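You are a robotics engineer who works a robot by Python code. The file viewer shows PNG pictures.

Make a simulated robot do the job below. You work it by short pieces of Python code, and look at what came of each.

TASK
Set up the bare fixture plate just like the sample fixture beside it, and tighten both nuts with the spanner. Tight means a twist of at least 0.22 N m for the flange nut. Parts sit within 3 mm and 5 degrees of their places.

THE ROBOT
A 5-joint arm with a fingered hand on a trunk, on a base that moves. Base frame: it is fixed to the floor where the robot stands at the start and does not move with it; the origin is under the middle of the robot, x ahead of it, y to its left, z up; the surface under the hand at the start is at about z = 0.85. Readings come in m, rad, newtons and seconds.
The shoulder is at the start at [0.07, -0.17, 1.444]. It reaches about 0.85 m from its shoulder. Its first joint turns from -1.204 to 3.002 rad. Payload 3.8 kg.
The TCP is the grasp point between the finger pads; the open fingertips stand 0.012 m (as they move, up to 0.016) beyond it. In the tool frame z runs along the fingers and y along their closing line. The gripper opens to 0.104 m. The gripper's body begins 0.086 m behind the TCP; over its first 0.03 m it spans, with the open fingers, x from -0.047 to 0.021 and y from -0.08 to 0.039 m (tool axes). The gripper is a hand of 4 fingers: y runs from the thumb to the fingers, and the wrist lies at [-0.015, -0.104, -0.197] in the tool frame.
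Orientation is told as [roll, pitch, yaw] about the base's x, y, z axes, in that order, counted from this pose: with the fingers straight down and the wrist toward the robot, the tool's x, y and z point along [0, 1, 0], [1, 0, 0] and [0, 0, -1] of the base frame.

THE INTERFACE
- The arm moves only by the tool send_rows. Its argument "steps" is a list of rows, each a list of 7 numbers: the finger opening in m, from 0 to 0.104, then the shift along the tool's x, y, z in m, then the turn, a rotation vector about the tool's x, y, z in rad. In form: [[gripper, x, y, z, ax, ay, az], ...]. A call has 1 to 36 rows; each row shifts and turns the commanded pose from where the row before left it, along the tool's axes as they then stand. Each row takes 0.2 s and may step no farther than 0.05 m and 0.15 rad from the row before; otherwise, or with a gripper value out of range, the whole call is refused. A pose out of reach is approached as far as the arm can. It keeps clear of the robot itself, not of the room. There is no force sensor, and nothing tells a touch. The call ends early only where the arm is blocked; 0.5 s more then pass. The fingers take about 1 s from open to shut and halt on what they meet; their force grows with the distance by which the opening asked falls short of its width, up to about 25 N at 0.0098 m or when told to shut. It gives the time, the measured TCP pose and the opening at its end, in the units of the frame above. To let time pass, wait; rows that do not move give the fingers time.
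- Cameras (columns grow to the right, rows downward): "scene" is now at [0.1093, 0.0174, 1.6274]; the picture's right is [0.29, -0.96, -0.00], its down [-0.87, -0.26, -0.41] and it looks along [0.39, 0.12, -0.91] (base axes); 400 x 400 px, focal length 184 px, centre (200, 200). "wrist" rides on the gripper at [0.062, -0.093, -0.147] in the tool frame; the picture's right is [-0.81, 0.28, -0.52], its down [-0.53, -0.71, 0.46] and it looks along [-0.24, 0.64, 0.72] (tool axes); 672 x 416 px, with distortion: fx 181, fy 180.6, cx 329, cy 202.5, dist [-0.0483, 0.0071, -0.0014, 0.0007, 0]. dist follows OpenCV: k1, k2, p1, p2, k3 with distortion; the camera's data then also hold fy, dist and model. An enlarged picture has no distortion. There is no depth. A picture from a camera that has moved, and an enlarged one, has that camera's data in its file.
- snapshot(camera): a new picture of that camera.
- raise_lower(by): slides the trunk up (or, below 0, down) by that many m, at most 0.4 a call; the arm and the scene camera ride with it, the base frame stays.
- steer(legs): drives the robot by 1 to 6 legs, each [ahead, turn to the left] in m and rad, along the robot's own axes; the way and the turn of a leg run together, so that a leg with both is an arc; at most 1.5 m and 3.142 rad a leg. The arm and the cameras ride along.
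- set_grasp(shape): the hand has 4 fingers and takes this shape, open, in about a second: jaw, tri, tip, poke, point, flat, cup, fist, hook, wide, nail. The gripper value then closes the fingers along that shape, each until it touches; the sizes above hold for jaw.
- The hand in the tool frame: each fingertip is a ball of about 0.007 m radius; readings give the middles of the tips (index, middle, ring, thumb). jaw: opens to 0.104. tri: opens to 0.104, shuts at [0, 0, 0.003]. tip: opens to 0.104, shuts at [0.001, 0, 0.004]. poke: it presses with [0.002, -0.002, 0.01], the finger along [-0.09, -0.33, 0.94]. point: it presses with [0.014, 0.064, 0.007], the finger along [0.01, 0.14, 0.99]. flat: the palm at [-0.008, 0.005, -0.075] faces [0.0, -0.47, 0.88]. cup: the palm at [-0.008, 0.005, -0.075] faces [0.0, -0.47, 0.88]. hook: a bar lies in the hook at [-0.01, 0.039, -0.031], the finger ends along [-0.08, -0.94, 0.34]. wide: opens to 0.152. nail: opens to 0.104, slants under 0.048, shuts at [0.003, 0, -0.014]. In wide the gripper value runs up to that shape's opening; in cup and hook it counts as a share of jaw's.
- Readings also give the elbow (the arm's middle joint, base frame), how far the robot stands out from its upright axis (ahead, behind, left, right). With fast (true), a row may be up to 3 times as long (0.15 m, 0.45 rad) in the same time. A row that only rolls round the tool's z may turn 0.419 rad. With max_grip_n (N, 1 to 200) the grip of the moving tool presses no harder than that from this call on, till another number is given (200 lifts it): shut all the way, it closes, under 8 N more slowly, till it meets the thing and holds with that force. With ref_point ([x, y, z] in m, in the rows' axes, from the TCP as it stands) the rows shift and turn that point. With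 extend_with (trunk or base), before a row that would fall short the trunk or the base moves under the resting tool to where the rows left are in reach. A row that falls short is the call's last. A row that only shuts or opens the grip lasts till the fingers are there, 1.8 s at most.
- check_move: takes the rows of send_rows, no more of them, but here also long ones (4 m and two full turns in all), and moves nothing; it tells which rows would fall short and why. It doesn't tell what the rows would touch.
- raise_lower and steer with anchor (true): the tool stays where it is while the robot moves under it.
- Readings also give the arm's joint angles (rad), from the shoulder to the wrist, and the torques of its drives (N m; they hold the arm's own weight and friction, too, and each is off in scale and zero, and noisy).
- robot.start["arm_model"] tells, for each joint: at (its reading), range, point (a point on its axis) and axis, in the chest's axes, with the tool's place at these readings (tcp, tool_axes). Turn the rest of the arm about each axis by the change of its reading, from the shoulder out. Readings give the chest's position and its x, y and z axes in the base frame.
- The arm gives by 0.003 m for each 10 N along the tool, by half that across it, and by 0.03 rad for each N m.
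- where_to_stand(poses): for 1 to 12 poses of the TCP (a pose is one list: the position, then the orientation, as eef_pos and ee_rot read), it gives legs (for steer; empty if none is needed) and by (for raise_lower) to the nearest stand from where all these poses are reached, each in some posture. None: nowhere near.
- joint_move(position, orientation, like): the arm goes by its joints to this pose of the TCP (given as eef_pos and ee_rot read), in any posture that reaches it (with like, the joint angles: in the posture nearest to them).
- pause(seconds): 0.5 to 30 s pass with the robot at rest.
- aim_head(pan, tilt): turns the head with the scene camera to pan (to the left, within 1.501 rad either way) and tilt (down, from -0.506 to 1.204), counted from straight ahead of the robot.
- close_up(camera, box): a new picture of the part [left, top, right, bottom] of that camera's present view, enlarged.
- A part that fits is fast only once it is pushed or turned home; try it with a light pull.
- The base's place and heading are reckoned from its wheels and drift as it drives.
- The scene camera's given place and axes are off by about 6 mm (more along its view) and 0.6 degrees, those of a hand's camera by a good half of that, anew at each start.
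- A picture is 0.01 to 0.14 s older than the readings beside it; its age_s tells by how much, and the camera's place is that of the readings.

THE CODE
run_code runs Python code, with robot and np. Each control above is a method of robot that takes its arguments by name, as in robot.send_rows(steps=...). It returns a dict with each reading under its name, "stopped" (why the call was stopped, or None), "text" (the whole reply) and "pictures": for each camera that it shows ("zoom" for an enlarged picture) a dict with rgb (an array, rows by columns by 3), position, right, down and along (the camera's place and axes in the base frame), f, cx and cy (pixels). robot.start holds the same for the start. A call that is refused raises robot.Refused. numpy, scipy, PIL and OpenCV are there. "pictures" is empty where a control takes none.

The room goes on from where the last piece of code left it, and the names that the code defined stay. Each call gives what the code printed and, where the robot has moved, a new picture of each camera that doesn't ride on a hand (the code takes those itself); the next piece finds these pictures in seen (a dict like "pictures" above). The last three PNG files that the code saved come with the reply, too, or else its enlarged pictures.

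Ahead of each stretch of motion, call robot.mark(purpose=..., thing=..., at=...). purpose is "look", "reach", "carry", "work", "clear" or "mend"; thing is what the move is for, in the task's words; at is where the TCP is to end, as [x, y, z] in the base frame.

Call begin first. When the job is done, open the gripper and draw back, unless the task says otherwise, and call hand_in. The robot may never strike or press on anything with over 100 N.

Request:
begin()

```text
The code runs in /workdir/runs/start0.
time: 0.0
eef_pos: [0.5681, -0.4367, 1.1524]
ee_rot: [0.0, 0.0, 0.0]
opening: 0.1037
shape: jaw
fingertips: [[0.0063, 0.0588, 0.0031], [-0.0108, 0.059, 0.0038], [-0.0279, 0.0588, -0.0004], [-0.0002, -0.059, 0.0016]]
joint angles: [-0.925, 2.311, 0.0, 1.524, 0.0, 0.047, 2.311]
joint torques: [12.12, 7.11, 0.54, -3.54, -0.08, -0.46, 0.1]
elbow: [0.2713, -0.4221, 1.5583]
trunk travel left (down, up): [-0.896, 0.044]
robot x, y, heading: [0.0053, -0.005, 0.006]
stands out: [0.644, 0.272, 0.309, 0.51]
chest position: [-0.0011, 0.0001, 1.4433]
chest axes: [[1.0, 0.0, -0.0001], [0.0, 1.0, 0.0003], [0.0001, -0.0003, 1.0]]
head pan, tilt: [0.293, 1.152]
at 0 s; pictures: scene
```

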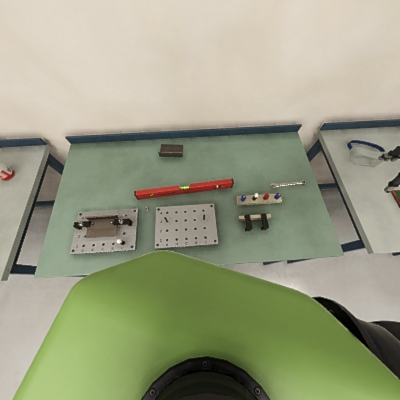

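```python
import json
from PIL import Image
def show(d):
    return {k:v for k,v in d.items() if k not in('rgb',)}
print({k:(v if k!='pictures' else {c:show(p) for c,p in v.items()}) for k,v in robot.start.items()})
r=robot.close_up(camera='scene',box=[60,185,160,285])
print(show(r['pictures']['zoom']))
r=robot.close_up(camera='scene',box=[135,170,235,270])
r=robot.close_up(camera='scene',box=[220,160,320,260])
```

```text
{'stopped': None, 'text': 'time: 0.0\neef_pos: [0.5681, -0.4367, 1.1524]\nee_rot: [0.0, 0.0, 0.0]\nopening: 0.1037\nshape: jaw\nfingertips: [[0.0063, 0.0588, 0.0031], [-0.0108, 0.059, 0.0038], [-0.0279, 0.0588, -0.0004], [-0.0002, -0.059, 0.0016]]\njoint angles: [-0.925, 2.311, 0.0, 1.524, 0.0, 0.047, 2.311]\njoint torques: [12.12, 7.11, 0.54, -3.54, -0.08, -0.46, 0.1]\nelbow: [0.2713, -0.4221, 1.5583]\ntrunk travel left (down, up): [-0.896, 0.044]\nrobot x, y, heading: [0.0053, -0.005, 0.006]\nstands out: [0.644, 0.272, 0.309, 0.51]\nchest position: [-0.0011, 0.0001, 1.4433]\nchest axes: [[1.0, 0.0, -0.0001], [0.0, 1.0, 0.0003], [0.0001, -0.0003, 1.0]]\nhead pan, tilt: [0.293, 1.152]', 'time': 0.0, 'eef_pos': [0.5681, -0.4367, 1.1524], 'ee_rot': [0.0, 0.0, 0.0], 'opening': 0.1037, 'shape': 'jaw', 'fingertips': [[0.0063, 0.0588, 0.0031], [-0.0108, 0.059, 0.0038], [-0.0279, 0.0588, -0.0004], [-0.0002, -0.059, 0.0016]], 'joint angles': [-0.925, 2.311, 0.0, 1.524, 0.0, 0.047, 2.311], 'joint torques': [12.12, 7.11, 0.54, -3.54, -0.08, -0.46, 0.1], 'elbow': [0.2713, -0.4221, 1.5583], 'trunk travel left (down, up)': [-0.896, 0.044], 'robot x, y, heading': [0.0053, -0.005, 0.006], 'stands out': [0.644, 0.272, 0.309, 0.51], 'chest position': [-0.0011, 0.0001, 1.4433], 'chest axes': [[1.0, 0.0, -0.0001], [0.0, 1.0, 0.0003], [0.0001, -0.0003, 1.0]], 'head pan,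 tilt': [0.293, 1.152], 'pictures': {'scene': {'position': array([0.1093, 0.0174, 1.6274]), 'right': array([ 2.884e-01, -9.575e-01, -3.000e-04]), 'down': array([-0.8748, -0.2633, -0.4068]), 'along': array([ 0.3894,  0.1175, -0.9135]), 'f': 183.5, 'cx': 200.0, 'cy': 200.0, 'age_s': 0.052}, 'wrist': {'position': array([ 0.4749, -0.3748,  1.2993]), 'right': array([ 0.2765, -0.8108,  0.5159]), 'down': array([-0.713 , -0.5331, -0.4556]), 'along': array([ 0.6444, -0.242 , -0.7255]), 'f': 181.0, 'cx': 329.0, 'cy': 202.5, 'fy': 180.6, 'dist': array([-0.0483,  0.0071, -0.0014,  0.0007,  0.    ]), 'model': 'radial', 'age_s': 0.034}}, 'arm_model': {'at': [-0.92468, 2.31169, 0.0, 1.52455, 0.0, 0.0466, 2.31151], 'range': [[-1.15192, 2.96706], [-0.40143, 2.56563], [0.0, 0.0], [0.03491, 2.51327], [0.0, 0.0], [-2.00713, 2.00713], [-3.00197, 3.00197]], 'point': [[0.0699, -0.1, 0.0001], [0.0699, -0.1692, 0.0001], [0.1248, -0.2444, 0.0415], [0.2707, -0.4197, 0.1145], [0.3427, -0.4447, 0.057], [0.4634, -0.4513, -0.0931], [0.4965, -0.4513, -0.1371]], 'axis': [[0.0, -1.0, 0.0003], [-0.6021, 0.0002, 0.7984], [0.0, 0.0, 0.0], [0.5891, 0.675, 0.4441], [0.0, 0.0, 0.0], [0.5891, 0.675, 0.4441], [0.6019, 0.0, -0.7985]], 'slides': [False, False, False, False, False, False, False], 'tcp': [0.5679, -0.4363, -0.2904], 'tool_axes': [[-0.0002, 1.0, -0.0002], [1.0, 0.0002, 0.0002], [0.0002, -0.0002, -1.0]]}}
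{'position': array([0.1093, 0.0174, 1.6274]), 'right': array([ 2.884e-01, -9.575e-01, -3.000e-04]), 'down': array([-0.8748, -0.2633, -0.4068]), 'along': array([ 0.3894,  0.1175, -0.9135]), 'f': 734.0, 'cx': 560.0, 'cy': 60.0, 'age_s': 0.052}
at 0 s; pictures: 002_zoom.png, 003_zoom.png, 004_zoom.png
```

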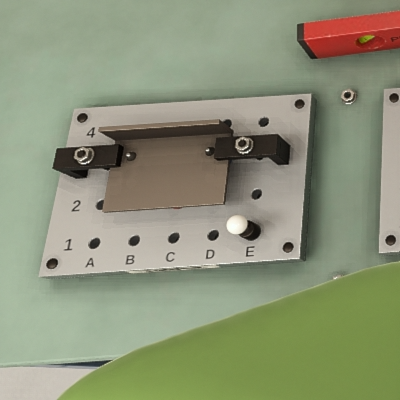

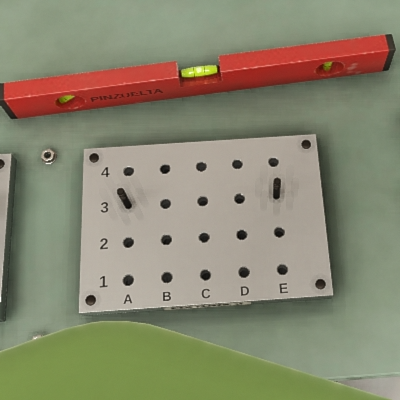

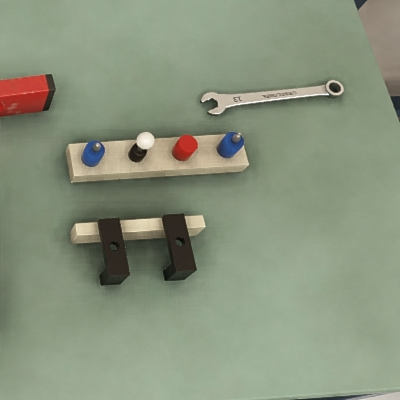

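```python
def zoom(cam,box,name,scale=2):
    r=robot.close_up(camera=cam,box=box)
    p=r['pictures']['zoom']
    im=Image.fromarray(p['rgb']); im=im.resize((im.width*scale,im.height*scale),Image.BICUBIC); im.save(name)
    return p
z1=zoom('scene',[68,195,140,267],'a.png')
z2=zoom('scene',[140,120,206,186],'b.png')
z3=zoom('scene',[228,175,294,241],'c.png')
```

```text
at 0 s; pictures: a.png, b.png, c.png
```

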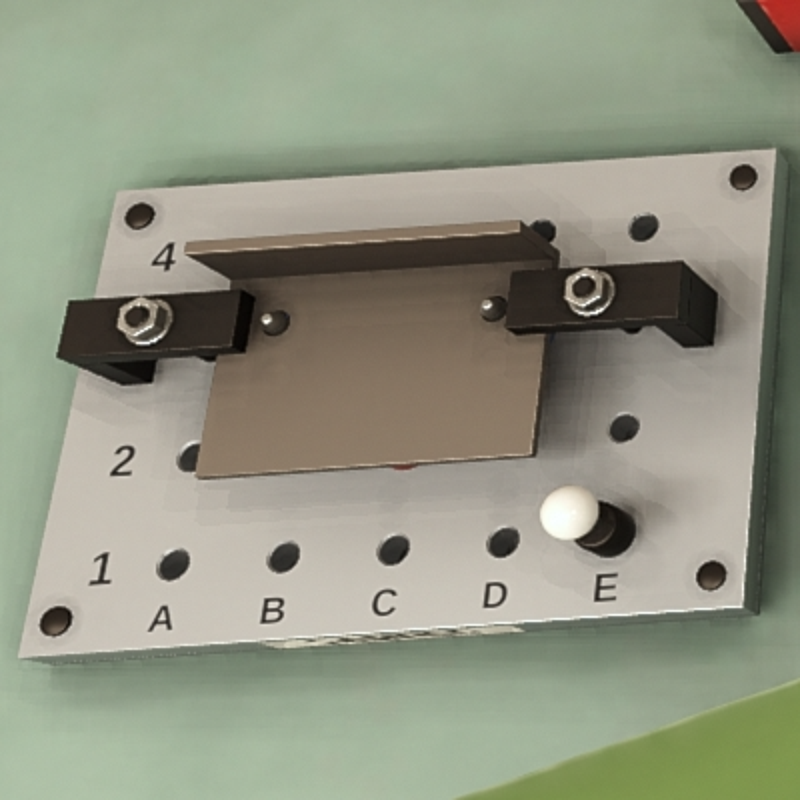

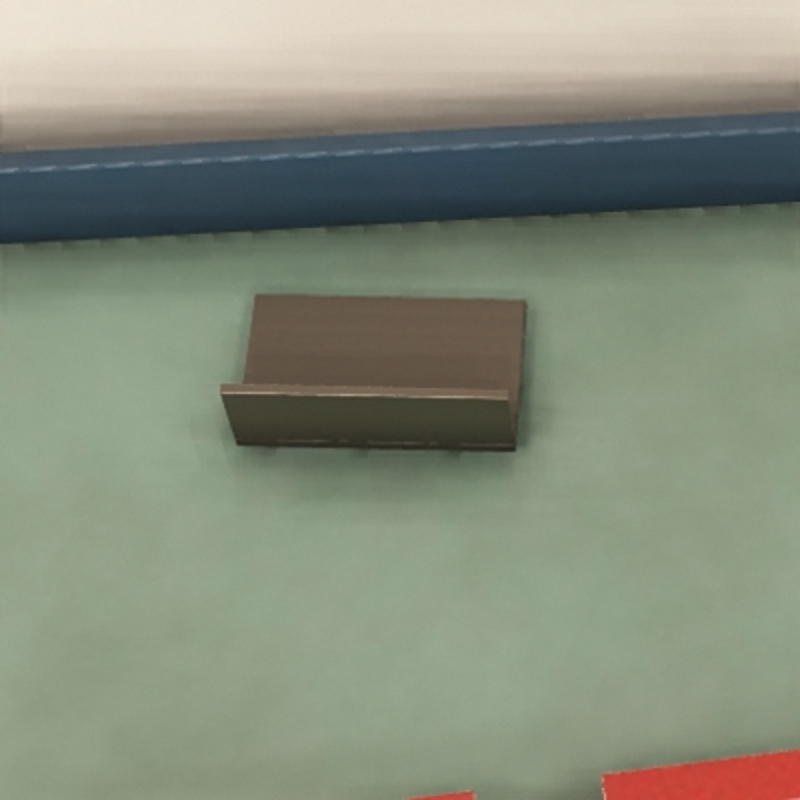

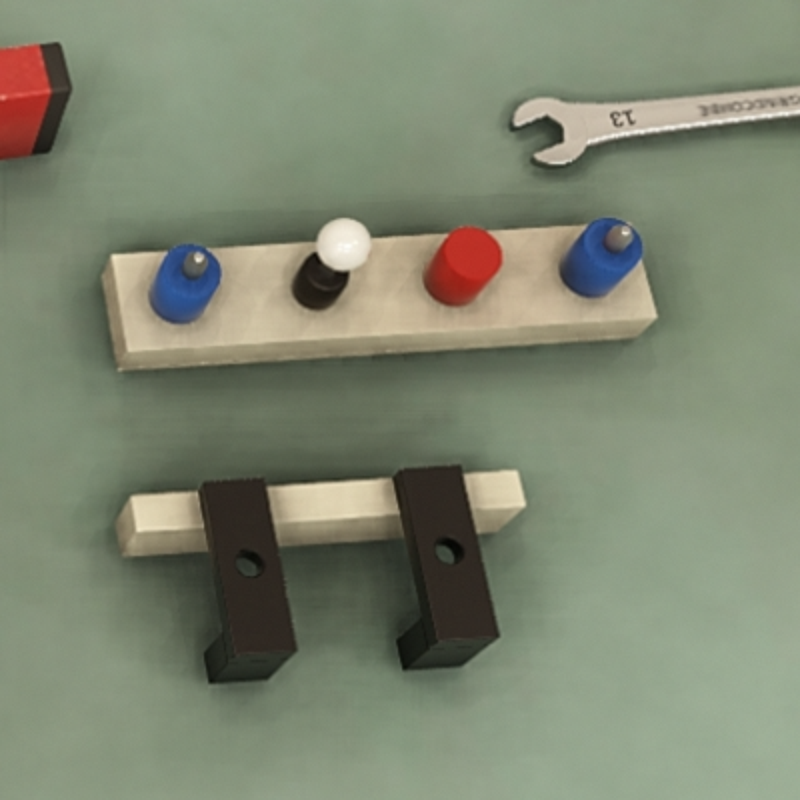

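```python
r=robot.snapshot(camera='wrist'); p=r['pictures']['wrist']
Image.fromarray(p['rgb']).resize((1344,832),Image.BICUBIC).save('a.png')
z4=zoom('scene',[125,195,191,261],'b.png')
```

```text
at 0 s; pictures: a.png, b.png
```

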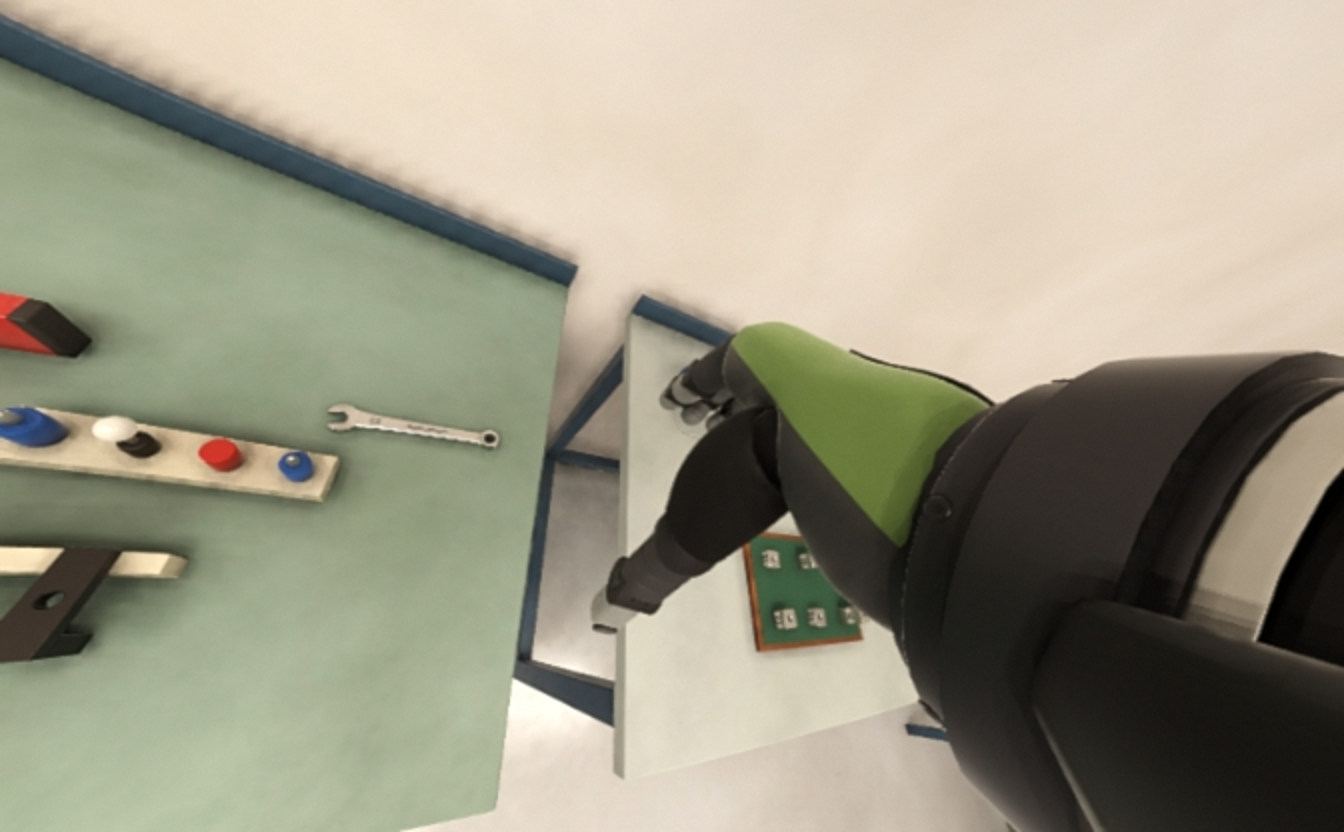

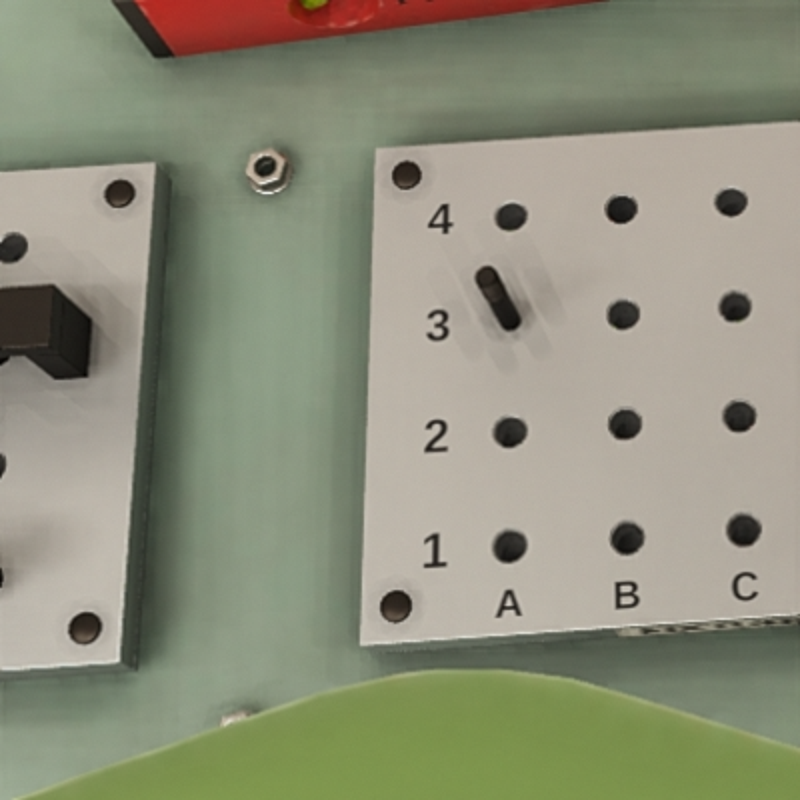

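```python
import time, cv2
from scipy.spatial.transform import Rotation as Rot
from scipy.optimize import least_squares
np.set_printoptions(precision=4,suppress=True,linewidth=160)
def ray(p,u,v,scale=1):
    u=(u+0.5)/scale-0.5 if False else u/scale; v=v/scale
    if 'dist' in p and p.get('dist') is not None:
        K=np.array([[p['f'],0,p['cx']],[0,p.get('fy',p['f']),p['cy']],[0,0,1.]])
        x,y=cv2.undistortPointsIter(np.array([[[u,v]]],float),K,np.array(p['dist']),None,None,(3,100,1e-9))[0,0]
    else:
        x=(u-p['cx'])/p['f']; y=(v-p['cy'])/p.get('fy',p['f'])
    d=np.array(p['along'])+x*np.array(p['right'])+y*np.array(p['down'])
    return np.array(p['position']),d/np.linalg.norm(d)
def onz(p,u,v,z,scale=1):
    o,d=ray(p,u,v,scale); return o+d*(z-o[2])/d[2]
def tri(rays):
    A=np.zeros((3,3));b=np.zeros(3)
    for o,d in rays:
        M=np.eye(3)-np.outer(d,d);A+=M;b+=M@o
    x=np.linalg.solve(A,b)
    return x,[np.linalg.norm((np.eye(3)-np.outer(d,d))@(x-o)) for o,d in rays]
w0=p
print('sample')
for n,(u,v) in dict(A1=(173,565),B1=(284,557),C1=(393,549),D1=(502,542),E2=(624,428),E4=(643,227),c1=(55,621),c2=(711,575),c3=(743,177),c4=(139,215)).items(): print(n,onz(z1,u,v,0.865,2))
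print('bare')
for n,(u,v) in dict(A1=(510,546),B1=(627,538),C1=(743,530),A2=(510,432),A4=(511,216),C4=(731,202)).items(): print(n,onz(z4,u,v,0.865,2))
print('nut',onz(z4,267,170,0.855,2),onz(z4,235,722,0.855,2))
print('work',[onz(z2,u,v,0.853,2) for u,v in [(256,295),(526,300),(515,450),(238,445)]])
for n,a,b in [('ball',(343,243),(113,430)),('red',(471,257),(218,451)),('pin2',(624,231),(293,459)),('hole2',(449,550),(50,600)),('spj',(511,124),(327,409))]:
    print(n,tri([ray(z3,*a,2),ray(w0,*b,2)]))
print('bench',[onz(robot.start['pictures']['scene'],u,v,0.85) for u,v in [(35,277),(343,255),(298,131),(71,143)]])
```

```text
sample
A1 [0.1002 0.5126 0.865 ]
B1 [0.1145 0.4749 0.865 ]
C1 [0.1288 0.4379 0.865 ]
D1 [0.1427 0.4005 0.865 ]
E2 [0.1945 0.3764 0.865 ]
E4 [0.2697 0.4053 0.865 ]
c1 [0.07  0.543 0.865]
c2 [0.154  0.3212 0.865 ]
c3 [0.3003 0.3765 0.865 ]
c4 [0.2168 0.5985 0.865 ]
bare
A1 [0.2209 0.1937 0.865 ]
B1 [0.2351 0.1563 0.865 ]
C1 [0.2491 0.1192 0.865 ]
A2 [0.2581 0.208  0.865 ]
A4 [0.3333 0.2363 0.865 ]
C4 [0.3615 0.1614 0.865 ]
nut [0.327  0.3326 0.855 ] [0.1406 0.2633 0.855 ]
work [array([0.6912, 0.4097, 0.853 ]), array([0.7228, 0.2948, 0.853 ]), array([0.6451, 0.2732, 0.853 ]), array([0.6135, 0.387 , 0.853 ])]
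ball (array([ 0.5087, -0.1183,  0.9062]), [np.float64(0.0012457770874685287), np.float64(0.0012457770874683785)])
red (array([ 0.5274, -0.167 ,  0.8887]), [np.float64(0.00016669799798035658), np.float64(0.00016669799798031042)])
pin2 (array([ 0.5464, -0.2161,  0.9003]), [np.float64(0.0010055768262308869), np.float64(0.0010055768262308693)])
hole2 (array([ 0.4138, -0.1769,  0.8865]), [np.float64(0.0003807625763296438), np.float64(0.00038076257632963813)])
spj (array([ 0.6113, -0.183 ,  0.8514]), [np.float64(0.00018087193205767947), np.float64(0.00018087193205783224)])
bench [array([-0.0607,  0.6399,  0.85  ]), array([ 0.3735, -0.5137,  0.85  ]), array([ 1.0008, -0.2839,  0.85  ]), array([0.5621, 0.8792, 0.85  ])]
at 0 s; pictures: none, as the robot has not moved
```

```python
AM=robot.start['arm_model']
q0=np.array(AM['at']); AX=np.array(AM['axis']); PT=np.array(AM['point']); RG=np.array(AM['range'])
ACT=[0,1,3,5,6]
for i in ACT: AX[i]/=np.linalg.norm(AX[i])
R0=np.array(AM['tool_axes']).T; P0=np.array(AM['tcp'])
def rot(a,t):
    K=np.array([[0,-a[2],a[1]],[a[2],0,-a[0]],[-a[1],a[0],0]]);return np.eye(3)+np.sin(t)*K+(1-np.cos(t))*K@K
def fk(q,pts=False):
    # q: 5 active; chest frame
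    R=np.eye(3);t=np.zeros(3);P=[];A=[]
    for k,i in enumerate(ACT):
        P.append(R@PT[i]+t);A.append(R@AX[i])
        Ri=rot(AX[i],q[k]-q0[i]); ti=PT[i]-Ri@PT[i]
        t=R@ti+t;R=R@Ri
    if pts: return R@P0+t,R@R0,P,A
    return R@P0+t,R@R0
RD=np.array([[0,1,0],[1,0,0],[0,0,-1.]]).T
def Rof(rpy): return Rot.from_euler('xyz',rpy).as_matrix()@RD
def rpyof(R): return Rot.from_matrix(R@RD.T).as_euler('xyz')
LO=RG[ACT,0];HI=RG[ACT,1]
print(fk(q0[ACT],True))
# map: for fingers down and a yaw, the reachable set is 2D in (x,y,z)
def ik_down(x,y,yaw,seeds=12,rng=np.random.default_rng(0),qs=None):
    Rt=Rof([0,0,yaw]);sol=[]
    for s in range(seeds):
        qi=LO+(HI-LO)*rng.uniform(0.05,0.95,5) if (s or qs is None) else qs
        def f(q):
            p,R=fk(q);return np.r_[p[:2]-[x,y],0.3*Rot.from_matrix(R@Rt.T).as_rotvec()]
        r=least_squares(f,qi,bounds=(LO,HI),max_nfev=60)
        if r.cost<1e-9 and not any(np.abs(r.x-s_[0]).max()<0.01 for s_ in sol): sol.append((r.x,fk(r.x)[0][2]))
    return sol
t=time.time()
for (x,y) in [(0.5,-0.15),(0.4,-0.15),(0.3,0.1),(0.45,0.1),(0.5,-0.4)]:
  for yaw in [-0.8,-0.4,0,0.4,0.8,1.2,1.6,2.0]:
    print(x,y,yaw,[(s[0].round(2).tolist(),round(s[1],3)) for s in ik_down(x,y,yaw,5)])
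print(time.time()-t)
```

```text
(array([ 0.5679, -0.4363, -0.2904]), array([[-0.0002,  1.    ,  0.0002],
       [ 1.    ,  0.0002, -0.0002],
       [-0.0002,  0.0002, -1.    ]]), [array([ 0.0699, -0.1   ,  0.0001]), array([ 0.0699, -0.1692,  0.0001]), array([ 0.2707, -0.4197,  0.1145]), array([ 0.4634, -0.4513, -0.0931]), array([ 0.4965, -0.4513, -0.1371])], [array([ 0.    , -1.    ,  0.0003]), array([-0.6021,  0.0002,  0.7984]), array([0.5891, 0.675 , 0.4441]), array([0.5891, 0.675 , 0.4441]), array([ 0.6019,  0.    , -0.7985])])
0.5 -0.15 -0.8 []
0.5 -0.15 -0.4 []
0.5 -0.15 0 []
0.5 -0.15 0.4 []
0.5 -0.15 0.8 []
0.5 -0.15 1.2 []
0.5 -0.15 1.6 []
0.5 -0.15 2.0 []
0.4 -0.15 -0.8 []
0.4 -0.15 -0.4 []
0.4 -0.15 0 []
0.4 -0.15 0.4 []
0.4 -0.15 0.8 []
0.4 -0.15 1.2 []
0.4 -0.15 1.6 []
0.4 -0.15 2.0 []
0.3 0.1 -0.8 []
0.3 0.1 -0.4 []
0.3 0.1 0 []
0.3 0.1 0.4 []
0.3 0.1 0.8 []
0.3 0.1 1.2 []
0.3 0.1 1.6 []
0.3 0.1 2.0 []
0.45 0.1 -0.8 []
0.45 0.1 -0.4 []
0.45 0.1 0 []
0.45 0.1 0.4 []
0.45 0.1 0.8 []
0.45 0.1 1.2 []
0.45 0.1 1.6 []
0.45 0.1 2.0 []
0.5 -0.4 -0.8 [([0.11, 0.47, 1.59, -1.25, 0.86], np.float64(-0.485))]
0.5 -0.4 -0.4 []
0.5 -0.4 0 [([-0.92, 2.18, 1.81, -0.24, 2.18], np.float64(-0.342))]
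0.5 -0.4 0.4 [([-0.82, 2.11, 1.7, 0.15, 1.8], np.float64(-0.31))]
0.5 -0.4 0.8 []
0.5 -0.4 1.2 [([-0.71, 2.26, 1.34, 1.04, 1.33], np.float64(-0.183))]
0.5 -0.4 1.6 []
0.5 -0.4 2.0 []
7.607510805130005
at 0 s; pictures: none, as the robot has not moved
```

```python
for rows in ([[0.1,0,0,0.02,0,0,0]],[[0.1,0,0,0.1,0,0,0]],[[0.1,0.05,0,0,0,0,0]],[[0.1,0.2,0,0,0,0,0]],[[0.1,0,0.05,0,0,0,0]],[[0.1,0,-0.1,0,0,0,0]],[[0.1,0,0,0,0,0,0.5]],[[0.1,0,0,0,0,0,-0.5]],[[0.1,0,0,0,0,0,-1.5]],[[0.1,0.25,-0.05,0.2,0,0,0]]):
    r=robot.check_move(steps=rows); print(rows,r['text'])
print(r.keys())
for ps in ([[0.5274,-0.167,0.89,0,0,0]],[[0.5274,-0.167,0.89,0,0,0.36]],[[0.30,0.13,0.89,0,0,0.36]],[[0.5274,-0.167,0.89,0,0,0.36],[0.30,0.13,0.89,0,0,0.36]]):
    r=robot.where_to_stand(poses=ps); print(ps,r['text'])
```

```text
[[0.1, 0, 0, 0.02, 0, 0, 0]] would fall short: row 1 (row 1: the arm can't take that pose from this posture; short by 0.017 m and 0.0 rad; no clear posture reaches the last pose from here; it does with the base -0.1 m ahead and 0.0 to the left and the trunk moved by -0.15; with extend_with the robot looks for a place from which the rows are in reach)
fingertips at the last pose, as now bent (base frame): [[0.626, -0.431, 1.13], [0.627, -0.448, 1.129], [0.627, -0.465, 1.133], [0.509, -0.437, 1.131]]
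[[0.1, 0, 0, 0.1, 0, 0, 0]] would fall short: row 1 (row 1: the arm can't take that pose from this posture; short by 0.097 m and 0.0 rad; the last pose is in reach with the trunk moved by -0.1 m; with extend_with the robot looks for a place from which the rows are in reach)
fingertips at the last pose, as now bent (base frame): [[0.626, -0.431, 1.05], [0.627, -0.448, 1.049], [0.627, -0.465, 1.053], [0.509, -0.437, 1.051]]
[[0.1, 0.05, 0, 0, 0, 0, 0]] every row is in reach
fingertips at the last pose, as now bent (base frame): [[0.626, -0.381, 1.15], [0.627, -0.398, 1.149], [0.627, -0.415, 1.153], [0.509, -0.387, 1.151]]
[[0.1, 0.2, 0, 0, 0, 0, 0]] would fall short: row 1 (row 1: joint 2 at its end (1 is at the shoulder); short by 0.086 m and 0.0 rad; no clear posture reaches the last pose from here; it does with the tool turned by [-0.192, 0.192, 0.0] rad about the base axes; with extend_with the robot looks for a place from which the rows are in reach)
fingertips at the last pose, as now bent (base frame): [[0.626, -0.231, 1.15], [0.627, -0.248, 1.149], [0.627, -0.265, 1.153], [0.509, -0.237, 1.151]]
[[0.1, 0, 0.05, 0, 0, 0, 0]] would fall short: row 1 (row 1: the arm can't take that pose from this posture; short by 0.048 m and 0.0 rad; the last pose is in reach with the trunk moved by -0.05 m; with extend_with the robot looks for a place from which the rows are in reach)
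fingertips at the last pose, as now bent (base frame): [[0.676, -0.431, 1.15], [0.677, -0.448, 1.149], [0.677, -0.465, 1.153], [0.559, -0.437, 1.151]]
[[0.1, 0, -0.1, 0, 0, 0, 0]] would fall short: row 1 (row 1: the arm can't take that pose from this posture; short by 0.098 m and 0.0 rad; no clear posture reaches the last pose from here; it does with the base -0.1 m ahead and 0.0 to the left; with extend_with the robot looks for a place from which the rows are in reach)
fingertips at the last pose, as now bent (base frame): [[0.526, -0.431, 1.15], [0.527, -0.448, 1.149], [0.527, -0.465, 1.153], [0.409, -0.437, 1.151]]
[[0.1, 0, 0, 0, 0, 0, 0.5]] would fall short: row 1 (row 1: the arm can't take that pose from this posture; short by 0.001 m and 0.471 rad; no clear posture reaches the last pose from here; it does with the tool turned by [-0.244, -0.454, 0.0] rad about the base axes; with extend_with the robot looks for a place from which the rows are in reach)
fingertips at the last pose, as now bent (base frame): [[0.622, -0.459, 1.15], [0.614, -0.475, 1.149], [0.606, -0.489, 1.153], [0.516, -0.408, 1.151]]
[[0.1, 0, 0, 0, 0, 0, -0.5]] would fall short: row 1 (row 1: the arm can't take that pose from this posture; short by 0.001 m and 0.471 rad; no clear posture reaches the last pose from here; with extend_with the robot looks for a place from which the rows are in reach)
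fingertips at the last pose, as now bent (base frame): [[0.616, -0.404, 1.15], [0.625, -0.418, 1.149], [0.633, -0.433, 1.153], [0.516, -0.465, 1.151]]
[[0.1, 0, 0, 0, 0, 0, -1.5]] would fall short: row 1 (row 1: the arm can't take that pose from this posture; short by 0.001 m and 1.484 rad; no clear posture reaches the last pose from here; with extend_with the robot looks for a place from which the rows are in reach)
fingertips at the last pose, as now bent (base frame): [[0.566, -0.378, 1.15], [0.583, -0.379, 1.149], [0.6, -0.38, 1.153], [0.564, -0.495, 1.151]]
[[0.1, 0.25, -0.05, 0.2, 0, 0, 0]] would fall short: row 1 (row 1: the arm can't take that pose from this posture; short by 0.313 m and 0.0 rad; no clear posture reaches the last pose from here; it does with the base 0.3 m ahead and 0.0 to the left; with extend_with the robot looks for a place from which the rows are in reach)
fingertips at the last pose, as now bent (base frame): [[0.576, -0.181, 0.95], [0.577, -0.198, 0.949], [0.577, -0.215, 0.953], [0.459, -0.187, 0.951]]
dict_keys(['stopped', 'text', 'would fall short', 'fingertips at the last pose, as now bent (base frame)', 'pictures'])
[[0.5274, -0.167, 0.89, 0, 0, 0]] legs: [[0.0, 0.785], [-0.1061, 0.0], [0.0, -0.524]]
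by: -0.1
[[0.5274, -0.167, 0.89, 0, 0, 0.36]] legs: [[0.0, -1.571], [-0.15, 0.0], [0.0, 1.571]]
by: -0.3
[[0.3, 0.13, 0.89, 0, 0, 0.36]] legs: [[0.0, -0.785], [-0.2121, 0.0], [0.0, 1.047]]
by: -0.2
[[0.5274, -0.167, 0.89, 0, 0, 0.36], [0.3, 0.13, 0.89, 0, 0, 0.36]] legs: None
by: None
at 0 s; pictures: scene
```

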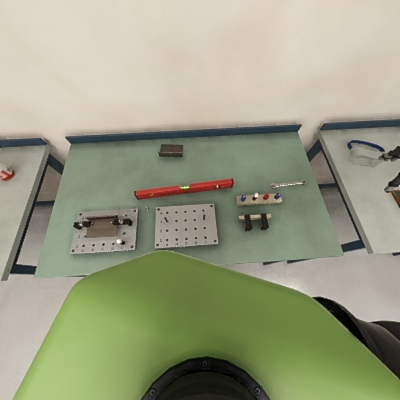

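```python
import sys,os
print(os.getcwd())
def jac(q):
    p,R,P,A=fk(q,True)
    J=np.zeros((6,5))
    for k in range(5): J[:3,k]=np.cross(A[k],p-P[k]);J[3:,k]=A[k]
    return p,R,J
def ik_axis(pt,qi,a_tool=np.array([0,0,1.]),a_w=np.array([0,0,-1.]),ref=np.zeros(3),it=40):
    q=np.array(qi,float)
    for _ in range(it):
        p,R,J=jac(q); r=R@ref; a=R@a_tool
        e=np.r_[pt-p-r,0.3*(a_w-a)]
        if np.linalg.norm(e)<1e-7: return q,True
        JJ=np.vstack([J[:3]+np.cross(J[3:].T,r).T,0.3*np.cross(J[3:].T,a).T])
        dq=np.linalg.solve(JJ.T@JJ+1e-6*np.eye(5),JJ.T@e)
        m=np.abs(dq).max()
        if m>0.4:dq*=0.4/m
        q=np.clip(q+dq,LO,HI)
    return q,np.linalg.norm(e)<1e-5
print('planar',fk([0,0,0.035,0,0],True))
print(np.linalg.norm(PT[3]-PT[1]),np.linalg.norm(PT[5]-PT[3]))
for z in (-0.55,-0.45,-0.35,-0.25):
    print('z',z)
    for x in (0.25,0.35,0.45,0.55,0.65):
        s='x %.2f: '%x
        for y in (0.1,0.05,0,-0.05,-0.1,-0.15,-0.2,-0.25,-0.3,-0.35,-0.4,-0.5):
            q,ok=ik_axis(np.array([x,y,z]),[0,0.05,1.5,-0.8,0])
            s+=('%5.0f(%4.1f)'%(np.degrees(rpyof(fk(q)[1])[2]),q[1]) if ok else '     --    ')
        print(s)
```

```text
/workdir/runs/start0
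planar (array([ 0.0523, -0.1544, -0.8453]), array([[-0.    ,  0.8192, -0.5735],
       [ 1.    , -0.0001, -0.0002],
       [-0.0002, -0.5735, -0.8192]]), [array([ 0.0699, -0.1   ,  0.0001]), array([ 0.0699, -0.1692,  0.0001]), array([ 0.0995, -0.1693, -0.3394]), array([ 0.0798, -0.1694, -0.6237]), array([ 0.0818, -0.1693, -0.6788])], [array([ 0.    , -1.    ,  0.0003]), array([-1., -0., -0.]), array([ 0.    , -1.    ,  0.0002]), array([ 0.    , -1.    ,  0.0002]), array([ 0.035 , -0.0002, -0.9994])])
0.3408199671380772 0.285008087604545
z -0.55
x 0.25:      --         --         --        8(-0.4)    4(-0.2)    0(-0.0)   -4( 0.2)   -7( 0.4)  -10( 0.6)  -12( 0.7)  -13( 0.9)  -57( 0.9)
x 0.35:      --         --         --       15(-0.3)    8(-0.2)    1(-0.0)   -6( 0.1)  -13( 0.3)  -21( 0.4)  -29( 0.5)  -40( 0.6)  -80( 0.7)
x 0.45:      --         --       25(-0.3)   17(-0.2)    8(-0.1)    1(-0.0)   -7( 0.1)  -15( 0.2)  -23( 0.3)  -32( 0.4)  -41( 0.5)  -63( 0.6)
x 0.55:    38(-0.4)   31(-0.3)   23(-0.3)   16(-0.2)    8(-0.1)    1(-0.0)   -7( 0.1)  -14( 0.2)  -22( 0.2)  -30( 0.3)  -37( 0.4)  -51( 0.5)
x 0.65:      --         --       20(-0.2)   14(-0.1)    7(-0.1)    1(-0.0)   -6( 0.1)  -13( 0.1)  -19( 0.2)  -25( 0.3)     --         --    
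z -0.45
x 0.25:      --         --         --         --        5(-0.3)    0(-0.0)   -4( 0.3)   -7( 0.6)     --         --      -57( 1.1)     --    
x 0.35:      --         --         --       21(-0.4)   11(-0.2)    1(-0.0)   -9( 0.2)  -19( 0.4)  -30( 0.5)  -45( 0.6)  -67( 0.7)     --    
x 0.45:      --         --       32(-0.4)   21(-0.3)   11(-0.1)    1(-0.0)   -9( 0.1)  -19( 0.3)  -30( 0.4)  -42( 0.5)  -55( 0.6)  -84( 0.6)
x 0.55:      --       37(-0.4)   28(-0.3)   19(-0.2)   10(-0.1)    1(-0.0)   -8( 0.1)  -17( 0.2)  -26( 0.3)  -35( 0.4)  -45( 0.4)  -61( 0.6)
x 0.65:    35(-0.4)   29(-0.3)   23(-0.2)   16(-0.2)    8(-0.1)    1(-0.0)   -7( 0.1)  -14( 0.2)  -22( 0.2)  -29( 0.3)  -35( 0.4)  -45( 0.5)
z -0.35
x 0.25:      --         --         --         --         --         --         --         --         --         --         --         --    
x 0.35:      --         --         --         --         --         --         --         --      -45( 0.5)     --         --         --    
x 0.45:      --         --         --       27(-0.3)   14(-0.2)    1(-0.0)  -12( 0.1)  -24( 0.3)  -38( 0.4)  -53( 0.5)  -69( 0.6)     --    
x 0.55:      --         --       32(-0.3)   22(-0.2)   11(-0.1)    1(-0.0)  -10( 0.1)  -20( 0.2)  -31( 0.3)  -41( 0.4)  -52( 0.5)  -70( 0.6)
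x 0.65:    39(-0.4)   32(-0.3)   25(-0.3)   17(-0.2)    9(-0.1)    1(-0.0)   -8( 0.1)  -16( 0.2)  -24( 0.2)  -32( 0.3)  -39( 0.4)  -50( 0.5)
z -0.25
x 0.25:      --         --         --         --         --         --         --         --         --         --         --         --    
x 0.35:      --         --         --         --         --         --         --         --         --         --         --         --    
x 0.45:      --         --         --         --         --         --         --         --         --         --         --         --    
x 0.55:      --         --       35(-0.4)   24(-0.2)   12(-0.1)    1(-0.0)  -11( 0.1)  -22( 0.2)  -34( 0.3)  -45( 0.4)  -55( 0.5)  -72( 0.7)
x 0.65:      --       34(-0.4)   26(-0.3)   18(-0.2)   10(-0.1)    1(-0.0)   -8( 0.1)  -17( 0.2)  -25( 0.3)  -33( 0.3)  -41( 0.4)  -51( 0.5)
at 0 s; pictures: none, as the robot has not moved
```

```python
pz,Rz_,Pz,Az=fk([0,0,0,0,0],True)
S=Pz[1].copy();U=Pz[2]-S;F=Pz[3]-Pz[2]
w_t=Rz_.T@(Pz[3]-pz); r_t=Rz_.T@Az[4]
print(S,U,F,w_t,r_t,Rz_)
def rY(t): # about -y
    c,s=np.cos(t),np.sin(t);o=np.zeros_like(t);l=np.ones_like(t)
    return np.stack([np.stack([c,o,-s],-1),np.stack([o,l,o],-1),np.stack([s,o,c],-1)],-2)
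def rX(t): # about -x
    c,s=np.cos(t),np.sin(t);o=np.zeros_like(t);l=np.ones_like(t)
    return np.stack([np.stack([l,o,o],-1),np.stack([o,c,s],-1),np.stack([o,-s,c],-1)],-2)
lu=np.hypot(U[0],U[2]);lf=np.hypot(F[0],F[2]);au=np.arctan2(U[0],-U[2]);af=np.arctan2(F[0],-F[2])
def aik(p,R,fam=0):
    """batch: returns q(…,5), g residual (rad), valid"""
    W=p+R@w_t-S; d2=(W**2).sum(-1)
    c=(d2-lu*lu-lf*lf)/(2*lu*lf); ok=np.abs(c)<1
    q3=np.arccos(np.clip(c,-1,1))+au-af
    a=U[0]+lf*np.sin(af+q3); b=U[2]-lf*np.cos(af+q3)
    s=W[...,1]/b; ok&=np.abs(s)<1
    q1=np.arcsin(np.clip(s,-1,1))
    if fam: q1=np.pi-q1
    z=b*np.cos(q1)
    q0_=np.arctan2(W[...,0],-W[...,2])-np.arctan2(a,-z); q0_=(q0_+2.2)%(2*np.pi)-2.2
    Ra=rY(q0_)@rX(q1)@rY(q3)
    Rl=np.swapaxes(Ra,-1,-2)@R
    r=Rl@r_t
    g=np.arcsin(np.clip(r[...,1],-1,1))
    q5=np.arctan2(r[...,0],-r[...,2])
    M=np.swapaxes(rY(q5),-1,-2)@Rl@Rz_.T
    q6=np.arctan2(M[...,0,1]-M[...,1,0],M[...,0,0]+M[...,1,1])
    q=np.stack([q0_,q1,q3,q5,q6],-1)
    ok&=((q>LO)&(q<HI)).all(-1)
    return q,g,ok
for q in ([0.3,0.4,1.5,-0.8,0.5],q0[ACT]):
    p_,R_=fk(q);print(q,aik(p_,R_,int(q[1]>1.57)))
yaws=np.radians(np.arange(-260,181,5))
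RY=np.array([Rof([0,0,y]) for y in yaws])
def longest(m):
    best=(0,0);i=0
    while i<len(m):
        if m[i]:
            j=i
            while j<len(m) and m[j]:j+=1
            if j-i>best[1]-best[0]:best=(i,j)
            i=j
        else:i+=1
    return best
for fam in (0,1):
  res=[]
  for x in np.arange(0.0,0.7,0.025):
    for y in np.arange(-0.7,0.1,0.025):
      zs=np.arange(-0.65,-0.1,0.025)
      P=np.stack([np.full_like(zs,x),np.full_like(zs,y),zs],-1)[:,None,:]+np.zeros((1,len(yaws),3))
      q,g,ok=aik(P,np.broadcast_to(RY,(len(zs),)+RY.shape),fam)
      for k,z in enumerate(zs):
        b=longest(ok[k]&(np.abs(g[k])<np.radians(4)))
        if b[1]-b[0]>3: res.append((5*(b[1]-b[0]-1),round(x,3),round(y,3),round(z,3),round(np.degrees(yaws[b[0]])),round(np.degrees(yaws[b[1]-1]))))
  res.sort(reverse=True);print(fam,len(res));[print([float(a) for a in r]) for r in res[:25]]
```

```text
[ 0.0699 -0.1692  0.0001] [ 0.0296 -0.0001 -0.3395] [-0.0297 -0.0001 -0.2835] [-0.0151 -0.1045 -0.1973] [0.     0.6018 0.7987] [[-0.      0.7986 -0.6018]
 [ 1.     -0.0001 -0.0002]
 [-0.0002 -0.6018 -0.7986]]
[0.3, 0.4, 1.5, -0.8, 0.5] (array([ 0.3   ,  0.4001,  1.5   , -0.8   ,  0.4999]), np.float64(4.785007008021854e-06), np.True_)
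[-0.9247  2.3117  1.5246  0.0466  2.3115] (array([-0.9244,  2.3113,  1.5247,  0.0464,  2.311 ]), np.float64(0.0003836273828950194), np.True_)
0 1251
[140.0, 0.275, -0.425, -0.5, -120.0, 20.0]
[125.0, 0.3, -0.45, -0.5, -120.0, 5.0]
[120.0, 0.3, -0.425, -0.5, -120.0, 0.0]
[120.0, 0.275, -0.45, -0.525, -120.0, 0.0]
[105.0, 0.3, -0.45, -0.525, -130.0, -25.0]
[105.0, 0.3, -0.55, -0.625, -155.0, -50.0]
[105.0, 0.275, -0.475, -0.575, -130.0, -25.0]
[105.0, 0.275, -0.55, -0.65, -150.0, -45.0]
[105.0, 0.25, -0.475, -0.55, -110.0, -5.0]
[105.0, 0.25, -0.475, -0.575, -120.0, -15.0]
[100.0, 0.35, -0.525, -0.575, -160.0, -60.0]
[100.0, 0.275, -0.475, -0.525, -100.0, 0.0]
[100.0, 0.275, -0.475, -0.55, -120.0, -20.0]
[100.0, 0.25, -0.5, -0.6, -125.0, -25.0]
[95.0, 0.375, -0.525, -0.55, -165.0, -70.0]
[95.0, 0.325, -0.45, -0.525, -140.0, -45.0]
[95.0, 0.325, -0.525, -0.6, -150.0, -55.0]
[95.0, 0.325, -0.55, -0.6, -155.0, -60.0]
[95.0, 0.3, -0.425, -0.475, -110.0, -15.0]
[95.0, 0.3, -0.475, -0.55, -130.0, -35.0]
[95.0, 0.275, -0.5, -0.6, -130.0, -35.0]
[95.0, 0.275, -0.525, -0.625, -135.0, -40.0]
[95.0, 0.25, -0.55, -0.65, -135.0, -40.0]
[95.0, 0.225, -0.5, -0.575, -105.0, -10.0]
[95.0, 0.225, -0.525, -0.625, -120.0, -25.0]
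1 691
[80.0, 0.35, -0.275, -0.375, 55.0, 135.0]
[80.0, 0.3, -0.225, -0.375, 45.0, 125.0]
[75.0, 0.475, -0.375, -0.25, 60.0, 135.0]
[75.0, 0.45, -0.375, -0.3, 60.0, 135.0]
[75.0, 0.425, -0.325, -0.325, 55.0, 130.0]
[75.0, 0.4, -0.325, -0.35, 60.0, 135.0]
[75.0, 0.4, -0.325, -0.375, -20.0, 55.0]
[75.0, 0.325, -0.25, -0.375, 55.0, 130.0]
[70.0, 0.5, -0.425, -0.125, 65.0, 135.0]
[70.0, 0.475, -0.4, -0.25, 65.0, 135.0]
[70.0, 0.4, -0.25, -0.325, -10.0, 60.0]
[70.0, 0.375, -0.275, -0.35, 60.0, 130.0]
[70.0, 0.375, -0.3, -0.375, 10.0, 80.0]
[70.0, 0.325, -0.275, -0.4, 35.0, 105.0]
[70.0, 0.25, -0.2, -0.375, 55.0, 125.0]
[65.0, 0.5, -0.4, -0.15, 65.0, 130.0]
[65.0, 0.45, -0.35, -0.275, 70.0, 135.0]
[65.0, 0.425, -0.325, -0.35, -10.0, 55.0]
[65.0, 0.425, -0.35, -0.325, 65.0, 130.0]
[65.0, 0.325, -0.225, -0.35, 60.0, 125.0]
[60.0, 0.475, -0.35, -0.225, 65.0, 125.0]
[60.0, 0.475, -0.375, -0.225, 70.0, 130.0]
[60.0, 0.475, -0.4, -0.225, 70.0, 130.0]
[60.0, 0.475, -0.425, -0.225, 70.0, 130.0]
[60.0, 0.45, -0.325, -0.275, 65.0, 125.0]
at 0 s; pictures: none, as the robot has not moved
```

```python
yaws=np.radians(np.arange(-200,61,15))
RY=np.array([Rof([0,0,y]) for y in yaws])
for p_ in ([0.275,-0.425,-0.5],[0.3,-0.45,-0.5],[0.3,-0.5,-0.56],[0.32,-0.48,-0.52]):
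    q,g,ok=aik(np.array(p_)+np.zeros((len(yaws),3)),RY)
    print(p_)
    for k in range(len(yaws)): print('  ',round(np.degrees(yaws[k])),q[k].round(2),round(np.degrees(g[k]),1),ok[k])
yaws=np.radians(np.arange(-260,181,5))
RY=np.array([Rof([0,0,y]) for y in yaws])
for tol in (7,10):
  res=[]
  for x in np.arange(0.1,0.6,0.0125):
    for y in np.arange(-0.65,-0.2,0.0125):
      zs=np.arange(-0.62,-0.35,0.02)
      P=np.stack([np.full_like(zs,x),np.full_like(zs,y),zs],-1)[:,None,:]+np.zeros((1,len(yaws),3))
      q,g,ok=aik(P,np.broadcast_to(RY,(len(zs),)+RY.shape),0)
      for k,z in enumerate(zs):
        b=longest(ok[k]&(np.abs(g[k])<np.radians(tol)))
        if b[1]-b[0]>3: res.append((5*(b[1]-b[0]-1),round(x,3),round(y,3),round(z,3),round(np.degrees(yaws[b[0]])),round(np.degrees(yaws[b[1]-1]))))
  res.sort(reverse=True);print(tol,len(res));[print([float(a) for a in r]) for r in res[:15]]
```

```text
[0.275, -0.425, -0.5]
   -200 [ 0.01  0.74  1.41 -2.32  2.85] 43.2 False
   -185 [ 0.    0.69  1.48 -2.29  2.74] 33.1 False
   -170 [-0.03  0.65  1.57 -2.25  2.61] 24.0 False
   -155 [-0.07  0.61  1.66 -2.19  2.48] 15.9 False
   -140 [-0.14  0.59  1.75 -2.12  2.34] 9.0 False
   -125 [-0.21  0.59  1.84 -2.01  2.18] 3.5 False
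   -110 [-0.3   0.6   1.92 -1.88  2.03] -0.1 True
   -95 [-0.4   0.64  1.99 -1.72  1.88] -1.7 True
   -80 [-0.5   0.71  2.03 -1.54  1.75] -1.7 True
   -65 [-0.61  0.8   2.05 -1.32  1.65] -1.0 True
   -50 [-0.72  0.91  2.05 -1.09  1.57] -0.6 True
   -35 [-0.82  1.03  2.02 -0.85  1.51] -1.3 True
   -20 [-0.92  1.15  1.97 -0.61  1.44] -2.8 True
   -5 [-0.98  1.26  1.9  -0.36  1.33] -4.0 True
   10 [-1.    1.32  1.82 -0.13  1.17] -2.4 True
   25 [-0.95  1.32  1.73  0.09  0.97] 4.8 True
   40 [-0.83  1.27  1.64  0.27  0.77] 17.8 True
   55 [-0.68  1.2   1.55  0.41  0.59] 34.0 True
[0.3, -0.45, -0.5]
   -200 [ 0.14  0.72  1.24 -2.27  2.81] 38.6 False
   -185 [ 0.12  0.68  1.32 -2.24  2.69] 29.6 False
   -170 [ 0.08  0.65  1.42 -2.2   2.56] 21.6 False
   -155 [ 0.02  0.62  1.53 -2.15  2.43] 14.6 False
   -140 [-0.05  0.61  1.63 -2.07  2.28] 8.8 False
   -125 [-0.13  0.61  1.73 -1.97  2.13] 4.5 True
   -110 [-0.22  0.64  1.82 -1.84  1.98] 2.0 True
   -95 [-0.32  0.68  1.89 -1.69  1.84] 1.2 True
   -80 [-0.43  0.75  1.94 -1.5   1.72] 1.8 True
   -65 [-0.54  0.84  1.96 -1.29  1.63] 2.9 True
   -50 [-0.64  0.95  1.96 -1.05  1.57] 3.5 True
   -35 [-0.75  1.06  1.93 -0.8   1.51] 3.0 True
   -20 [-0.83  1.16  1.88 -0.55  1.43] 1.8 True
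   -5 [-0.87  1.24  1.8  -0.3   1.31] 1.8 True
   10 [-0.86  1.27  1.71 -0.06  1.13] 5.6 True
   25 [-0.78  1.24  1.61  0.15  0.94] 14.7 True
   40 [-0.65  1.19  1.51  0.32  0.75] 28.3 True
   55 [-0.49  1.12  1.4   0.47  0.58] 44.4 True
[0.3, -0.5, -0.56]
   -200 [ 0.35  0.66  0.7  -1.9   2.8 ] 30.3 True
   -185 [ 0.27  0.64  0.86 -1.91  2.67] 23.8 True
   -170 [ 0.19  0.62  1.01 -1.89  2.54] 17.6 True
   -155 [ 0.11  0.6   1.16 -1.86  2.4 ] 12.0 True
   -140 [ 0.02  0.6   1.29 -1.79  2.25] 7.3 True
   -125 [-0.08  0.61  1.41 -1.7   2.1 ] 3.7 True
   -110 [-0.17  0.63  1.51 -1.57  1.95] 1.4 True
   -95 [-0.27  0.66  1.58 -1.41  1.81] 0.5 True
   -80 [-0.37  0.71  1.63 -1.23  1.67] 0.7 True
   -65 [-0.46  0.77  1.64 -1.03  1.55] 1.7 True
   -50 [-0.53  0.83  1.63 -0.8   1.43] 3.2 True
   -35 [-0.59  0.89  1.59 -0.57  1.3 ] 5.2 True
   -20 [-0.61  0.94  1.52 -0.33  1.16] 8.5 True
   -5 [-0.59  0.97  1.43 -0.1   1.  ] 13.9 True
   10 [-0.54  0.98  1.32  0.11  0.83] 22.2 True
   25 [-0.44  0.97  1.19  0.3   0.65] 33.4 True
   40 [-0.3   0.94  1.05  0.44  0.47] 47.2 True
   55 [-0.14  0.91  0.89  0.52  0.26] 62.6 True
[0.32, -0.48, -0.52]
   -200 [ 0.3   0.68  0.94 -2.11  2.8 ] 32.2 False
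   -185 [ 0.26  0.65  1.05 -2.09  2.66] 24.6 False
   -170 [ 0.2   0.62  1.18 -2.07  2.53] 17.8 False
   -155 [ 0.13  0.61  1.31 -2.02  2.39] 11.9 False
   -140 [ 0.04  0.6   1.43 -1.95  2.24] 7.1 True
   -125 [-0.05  0.61  1.54 -1.86  2.09] 3.6 True
   -110 [-0.14  0.64  1.64 -1.73  1.93] 1.8 True
   -95 [-0.24  0.68  1.72 -1.58  1.79] 1.6 True
   -80 [-0.34  0.74  1.77 -1.39  1.67] 2.6 True
   -65 [-0.45  0.82  1.8  -1.18  1.57] 4.2 True
   -50 [-0.54  0.9   1.79 -0.95  1.48] 5.6 True
   -35 [-0.62  0.99  1.76 -0.71  1.39] 6.7 True
   -20 [-0.66  1.06  1.7  -0.46  1.28] 8.2 True
   -5 [-0.67  1.1   1.62 -0.21  1.14] 11.5 True
   10 [-0.63  1.1   1.52  0.01  0.97] 18.2 True
   25 [-0.54  1.08  1.4   0.21  0.79] 28.7 True
   40 [-0.4   1.04  1.28  0.37  0.62] 42.3 True
   55 [-0.25  1.    1.15  0.5   0.44] 57.8 True
7 12800
[160.0, 0.237, -0.413, -0.52, -130.0, 30.0]
[155.0, 0.25, -0.425, -0.52, -130.0, 25.0]
[150.0, 0.275, -0.438, -0.5, -125.0, 25.0]
[150.0, 0.262, -0.413, -0.5, -120.0, 30.0]
[150.0, 0.25, -0.413, -0.52, -130.0, 20.0]
[150.0, 0.25, -0.438, -0.52, -125.0, 25.0]
[150.0, 0.237, -0.425, -0.54, -135.0, 15.0]
[145.0, 0.3, -0.425, -0.48, -115.0, 30.0]
[145.0, 0.288, -0.438, -0.5, -125.0, 20.0]
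[145.0, 0.288, -0.45, -0.5, -125.0, 20.0]
[145.0, 0.275, -0.413, -0.5, -120.0, 25.0]
[145.0, 0.275, -0.425, -0.5, -120.0, 25.0]
[145.0, 0.275, -0.438, -0.52, -135.0, 10.0]
[145.0, 0.275, -0.45, -0.5, -120.0, 25.0]
[145.0, 0.262, -0.4, -0.5, -115.0, 30.0]
10 15046
[170.0, 0.212, -0.413, -0.54, -140.0, 30.0]
[165.0, 0.237, -0.425, -0.52, -135.0, 30.0]
[165.0, 0.225, -0.413, -0.52, -130.0, 35.0]
[165.0, 0.225, -0.413, -0.54, -140.0, 25.0]
[165.0, 0.225, -0.425, -0.52, -130.0, 35.0]
[165.0, 0.212, -0.425, -0.54, -135.0, 30.0]
[160.0, 0.275, -0.45, -0.5, -130.0, 30.0]
[160.0, 0.25, -0.438, -0.52, -135.0, 25.0]
[160.0, 0.237, -0.388, -0.5, -115.0, 45.0]
[160.0, 0.237, -0.413, -0.52, -130.0, 30.0]
[160.0, 0.237, -0.413, -0.54, -140.0, 20.0]
[160.0, 0.237, -0.425, -0.54, -140.0, 20.0]
[160.0, 0.237, -0.438, -0.52, -130.0, 30.0]
[160.0, 0.225, -0.4, -0.52, -125.0, 35.0]
[160.0, 0.225, -0.425, -0.54, -135.0, 25.0]
at 0 s; pictures: none, as the robot has not moved
```

```python
import pickle
def cu(cam,box,n=1):
    ims=[]
    for i in range(n):
        p=robot.close_up(camera=cam,box=[float(b) for b in box])['pictures']['zoom']; ims.append(p['rgb'].astype(np.float32))
    p=dict(p); p['rgb']=np.mean(ims,0); 
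    if n>1: p['sd']=float(np.std(ims,0).mean())
    return p
def sv(p,name,s=2,gam=1.0):
    a=p['rgb'] if isinstance(p,dict) else p
    a=(255*(np.clip(a,0,255)/255.)**gam).astype(np.uint8)
    im=Image.fromarray(a); im.resize((int(im.width*s),int(im.height*s)),Image.BICUBIC).save(name)
T0={}
for n,b in dict(plate=[152,186,220,254],samp=[69,195,139,265],rack=[228,175,294,241],span=[255,150,321,216],work=[140,120,206,186],nut=[125,195,191,261],level=[130,150,240,260]).items():
    T0[n]=cu('scene',b,3); print(n,T0[n]['sd'],T0[n]['f'],T0[n]['cx'],T0[n]['cy'])
W0={}
W0['rack']=cu('wrist',[0,170,180,290],2);W0['span']=cu('wrist',[150,180,262,250],2);W0['clamp']=cu('wrist',[0,250,130,340],2)
print({k:(v['rgb'].shape,v['f'],v['cx'],v['cy'],v['along']) for k,v in W0.items()})
sv(T0['plate'],'a.png');sv(W0['rack'],'b.png',1.5);sv(W0['span'],'c.png',1.5)
```

```text
plate 0.5384196043014526 1079.4 282.4 82.4
samp 0.5388143658638 1048.5 748.6 28.6
rack 0.5383807420730591 1112.1 -169.7 151.5
span 0.5380959510803223 1112.1 -333.3 303.0
work 0.5375123023986816 1112.1 363.6 484.8
nut 0.5382304191589355 1112.1 454.5 30.3
level 0.5382338762283325 667.2 254.5 181.8
{'rack': ((416, 672, 3), 574.3, 1150.5, 109.3, array([ 0.6444, -0.242 , -0.7255])), 'span': ((416, 672, 3), 1007.6, 1048.0, 132.8, array([ 0.6444, -0.242 , -0.7255])), 'clamp': ((416, 672, 3), 746.7, 1512.8, -210.0, array([ 0.6444, -0.242 , -0.7255]))}
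at 0 s; pictures: a.png, b.png, c.png
```

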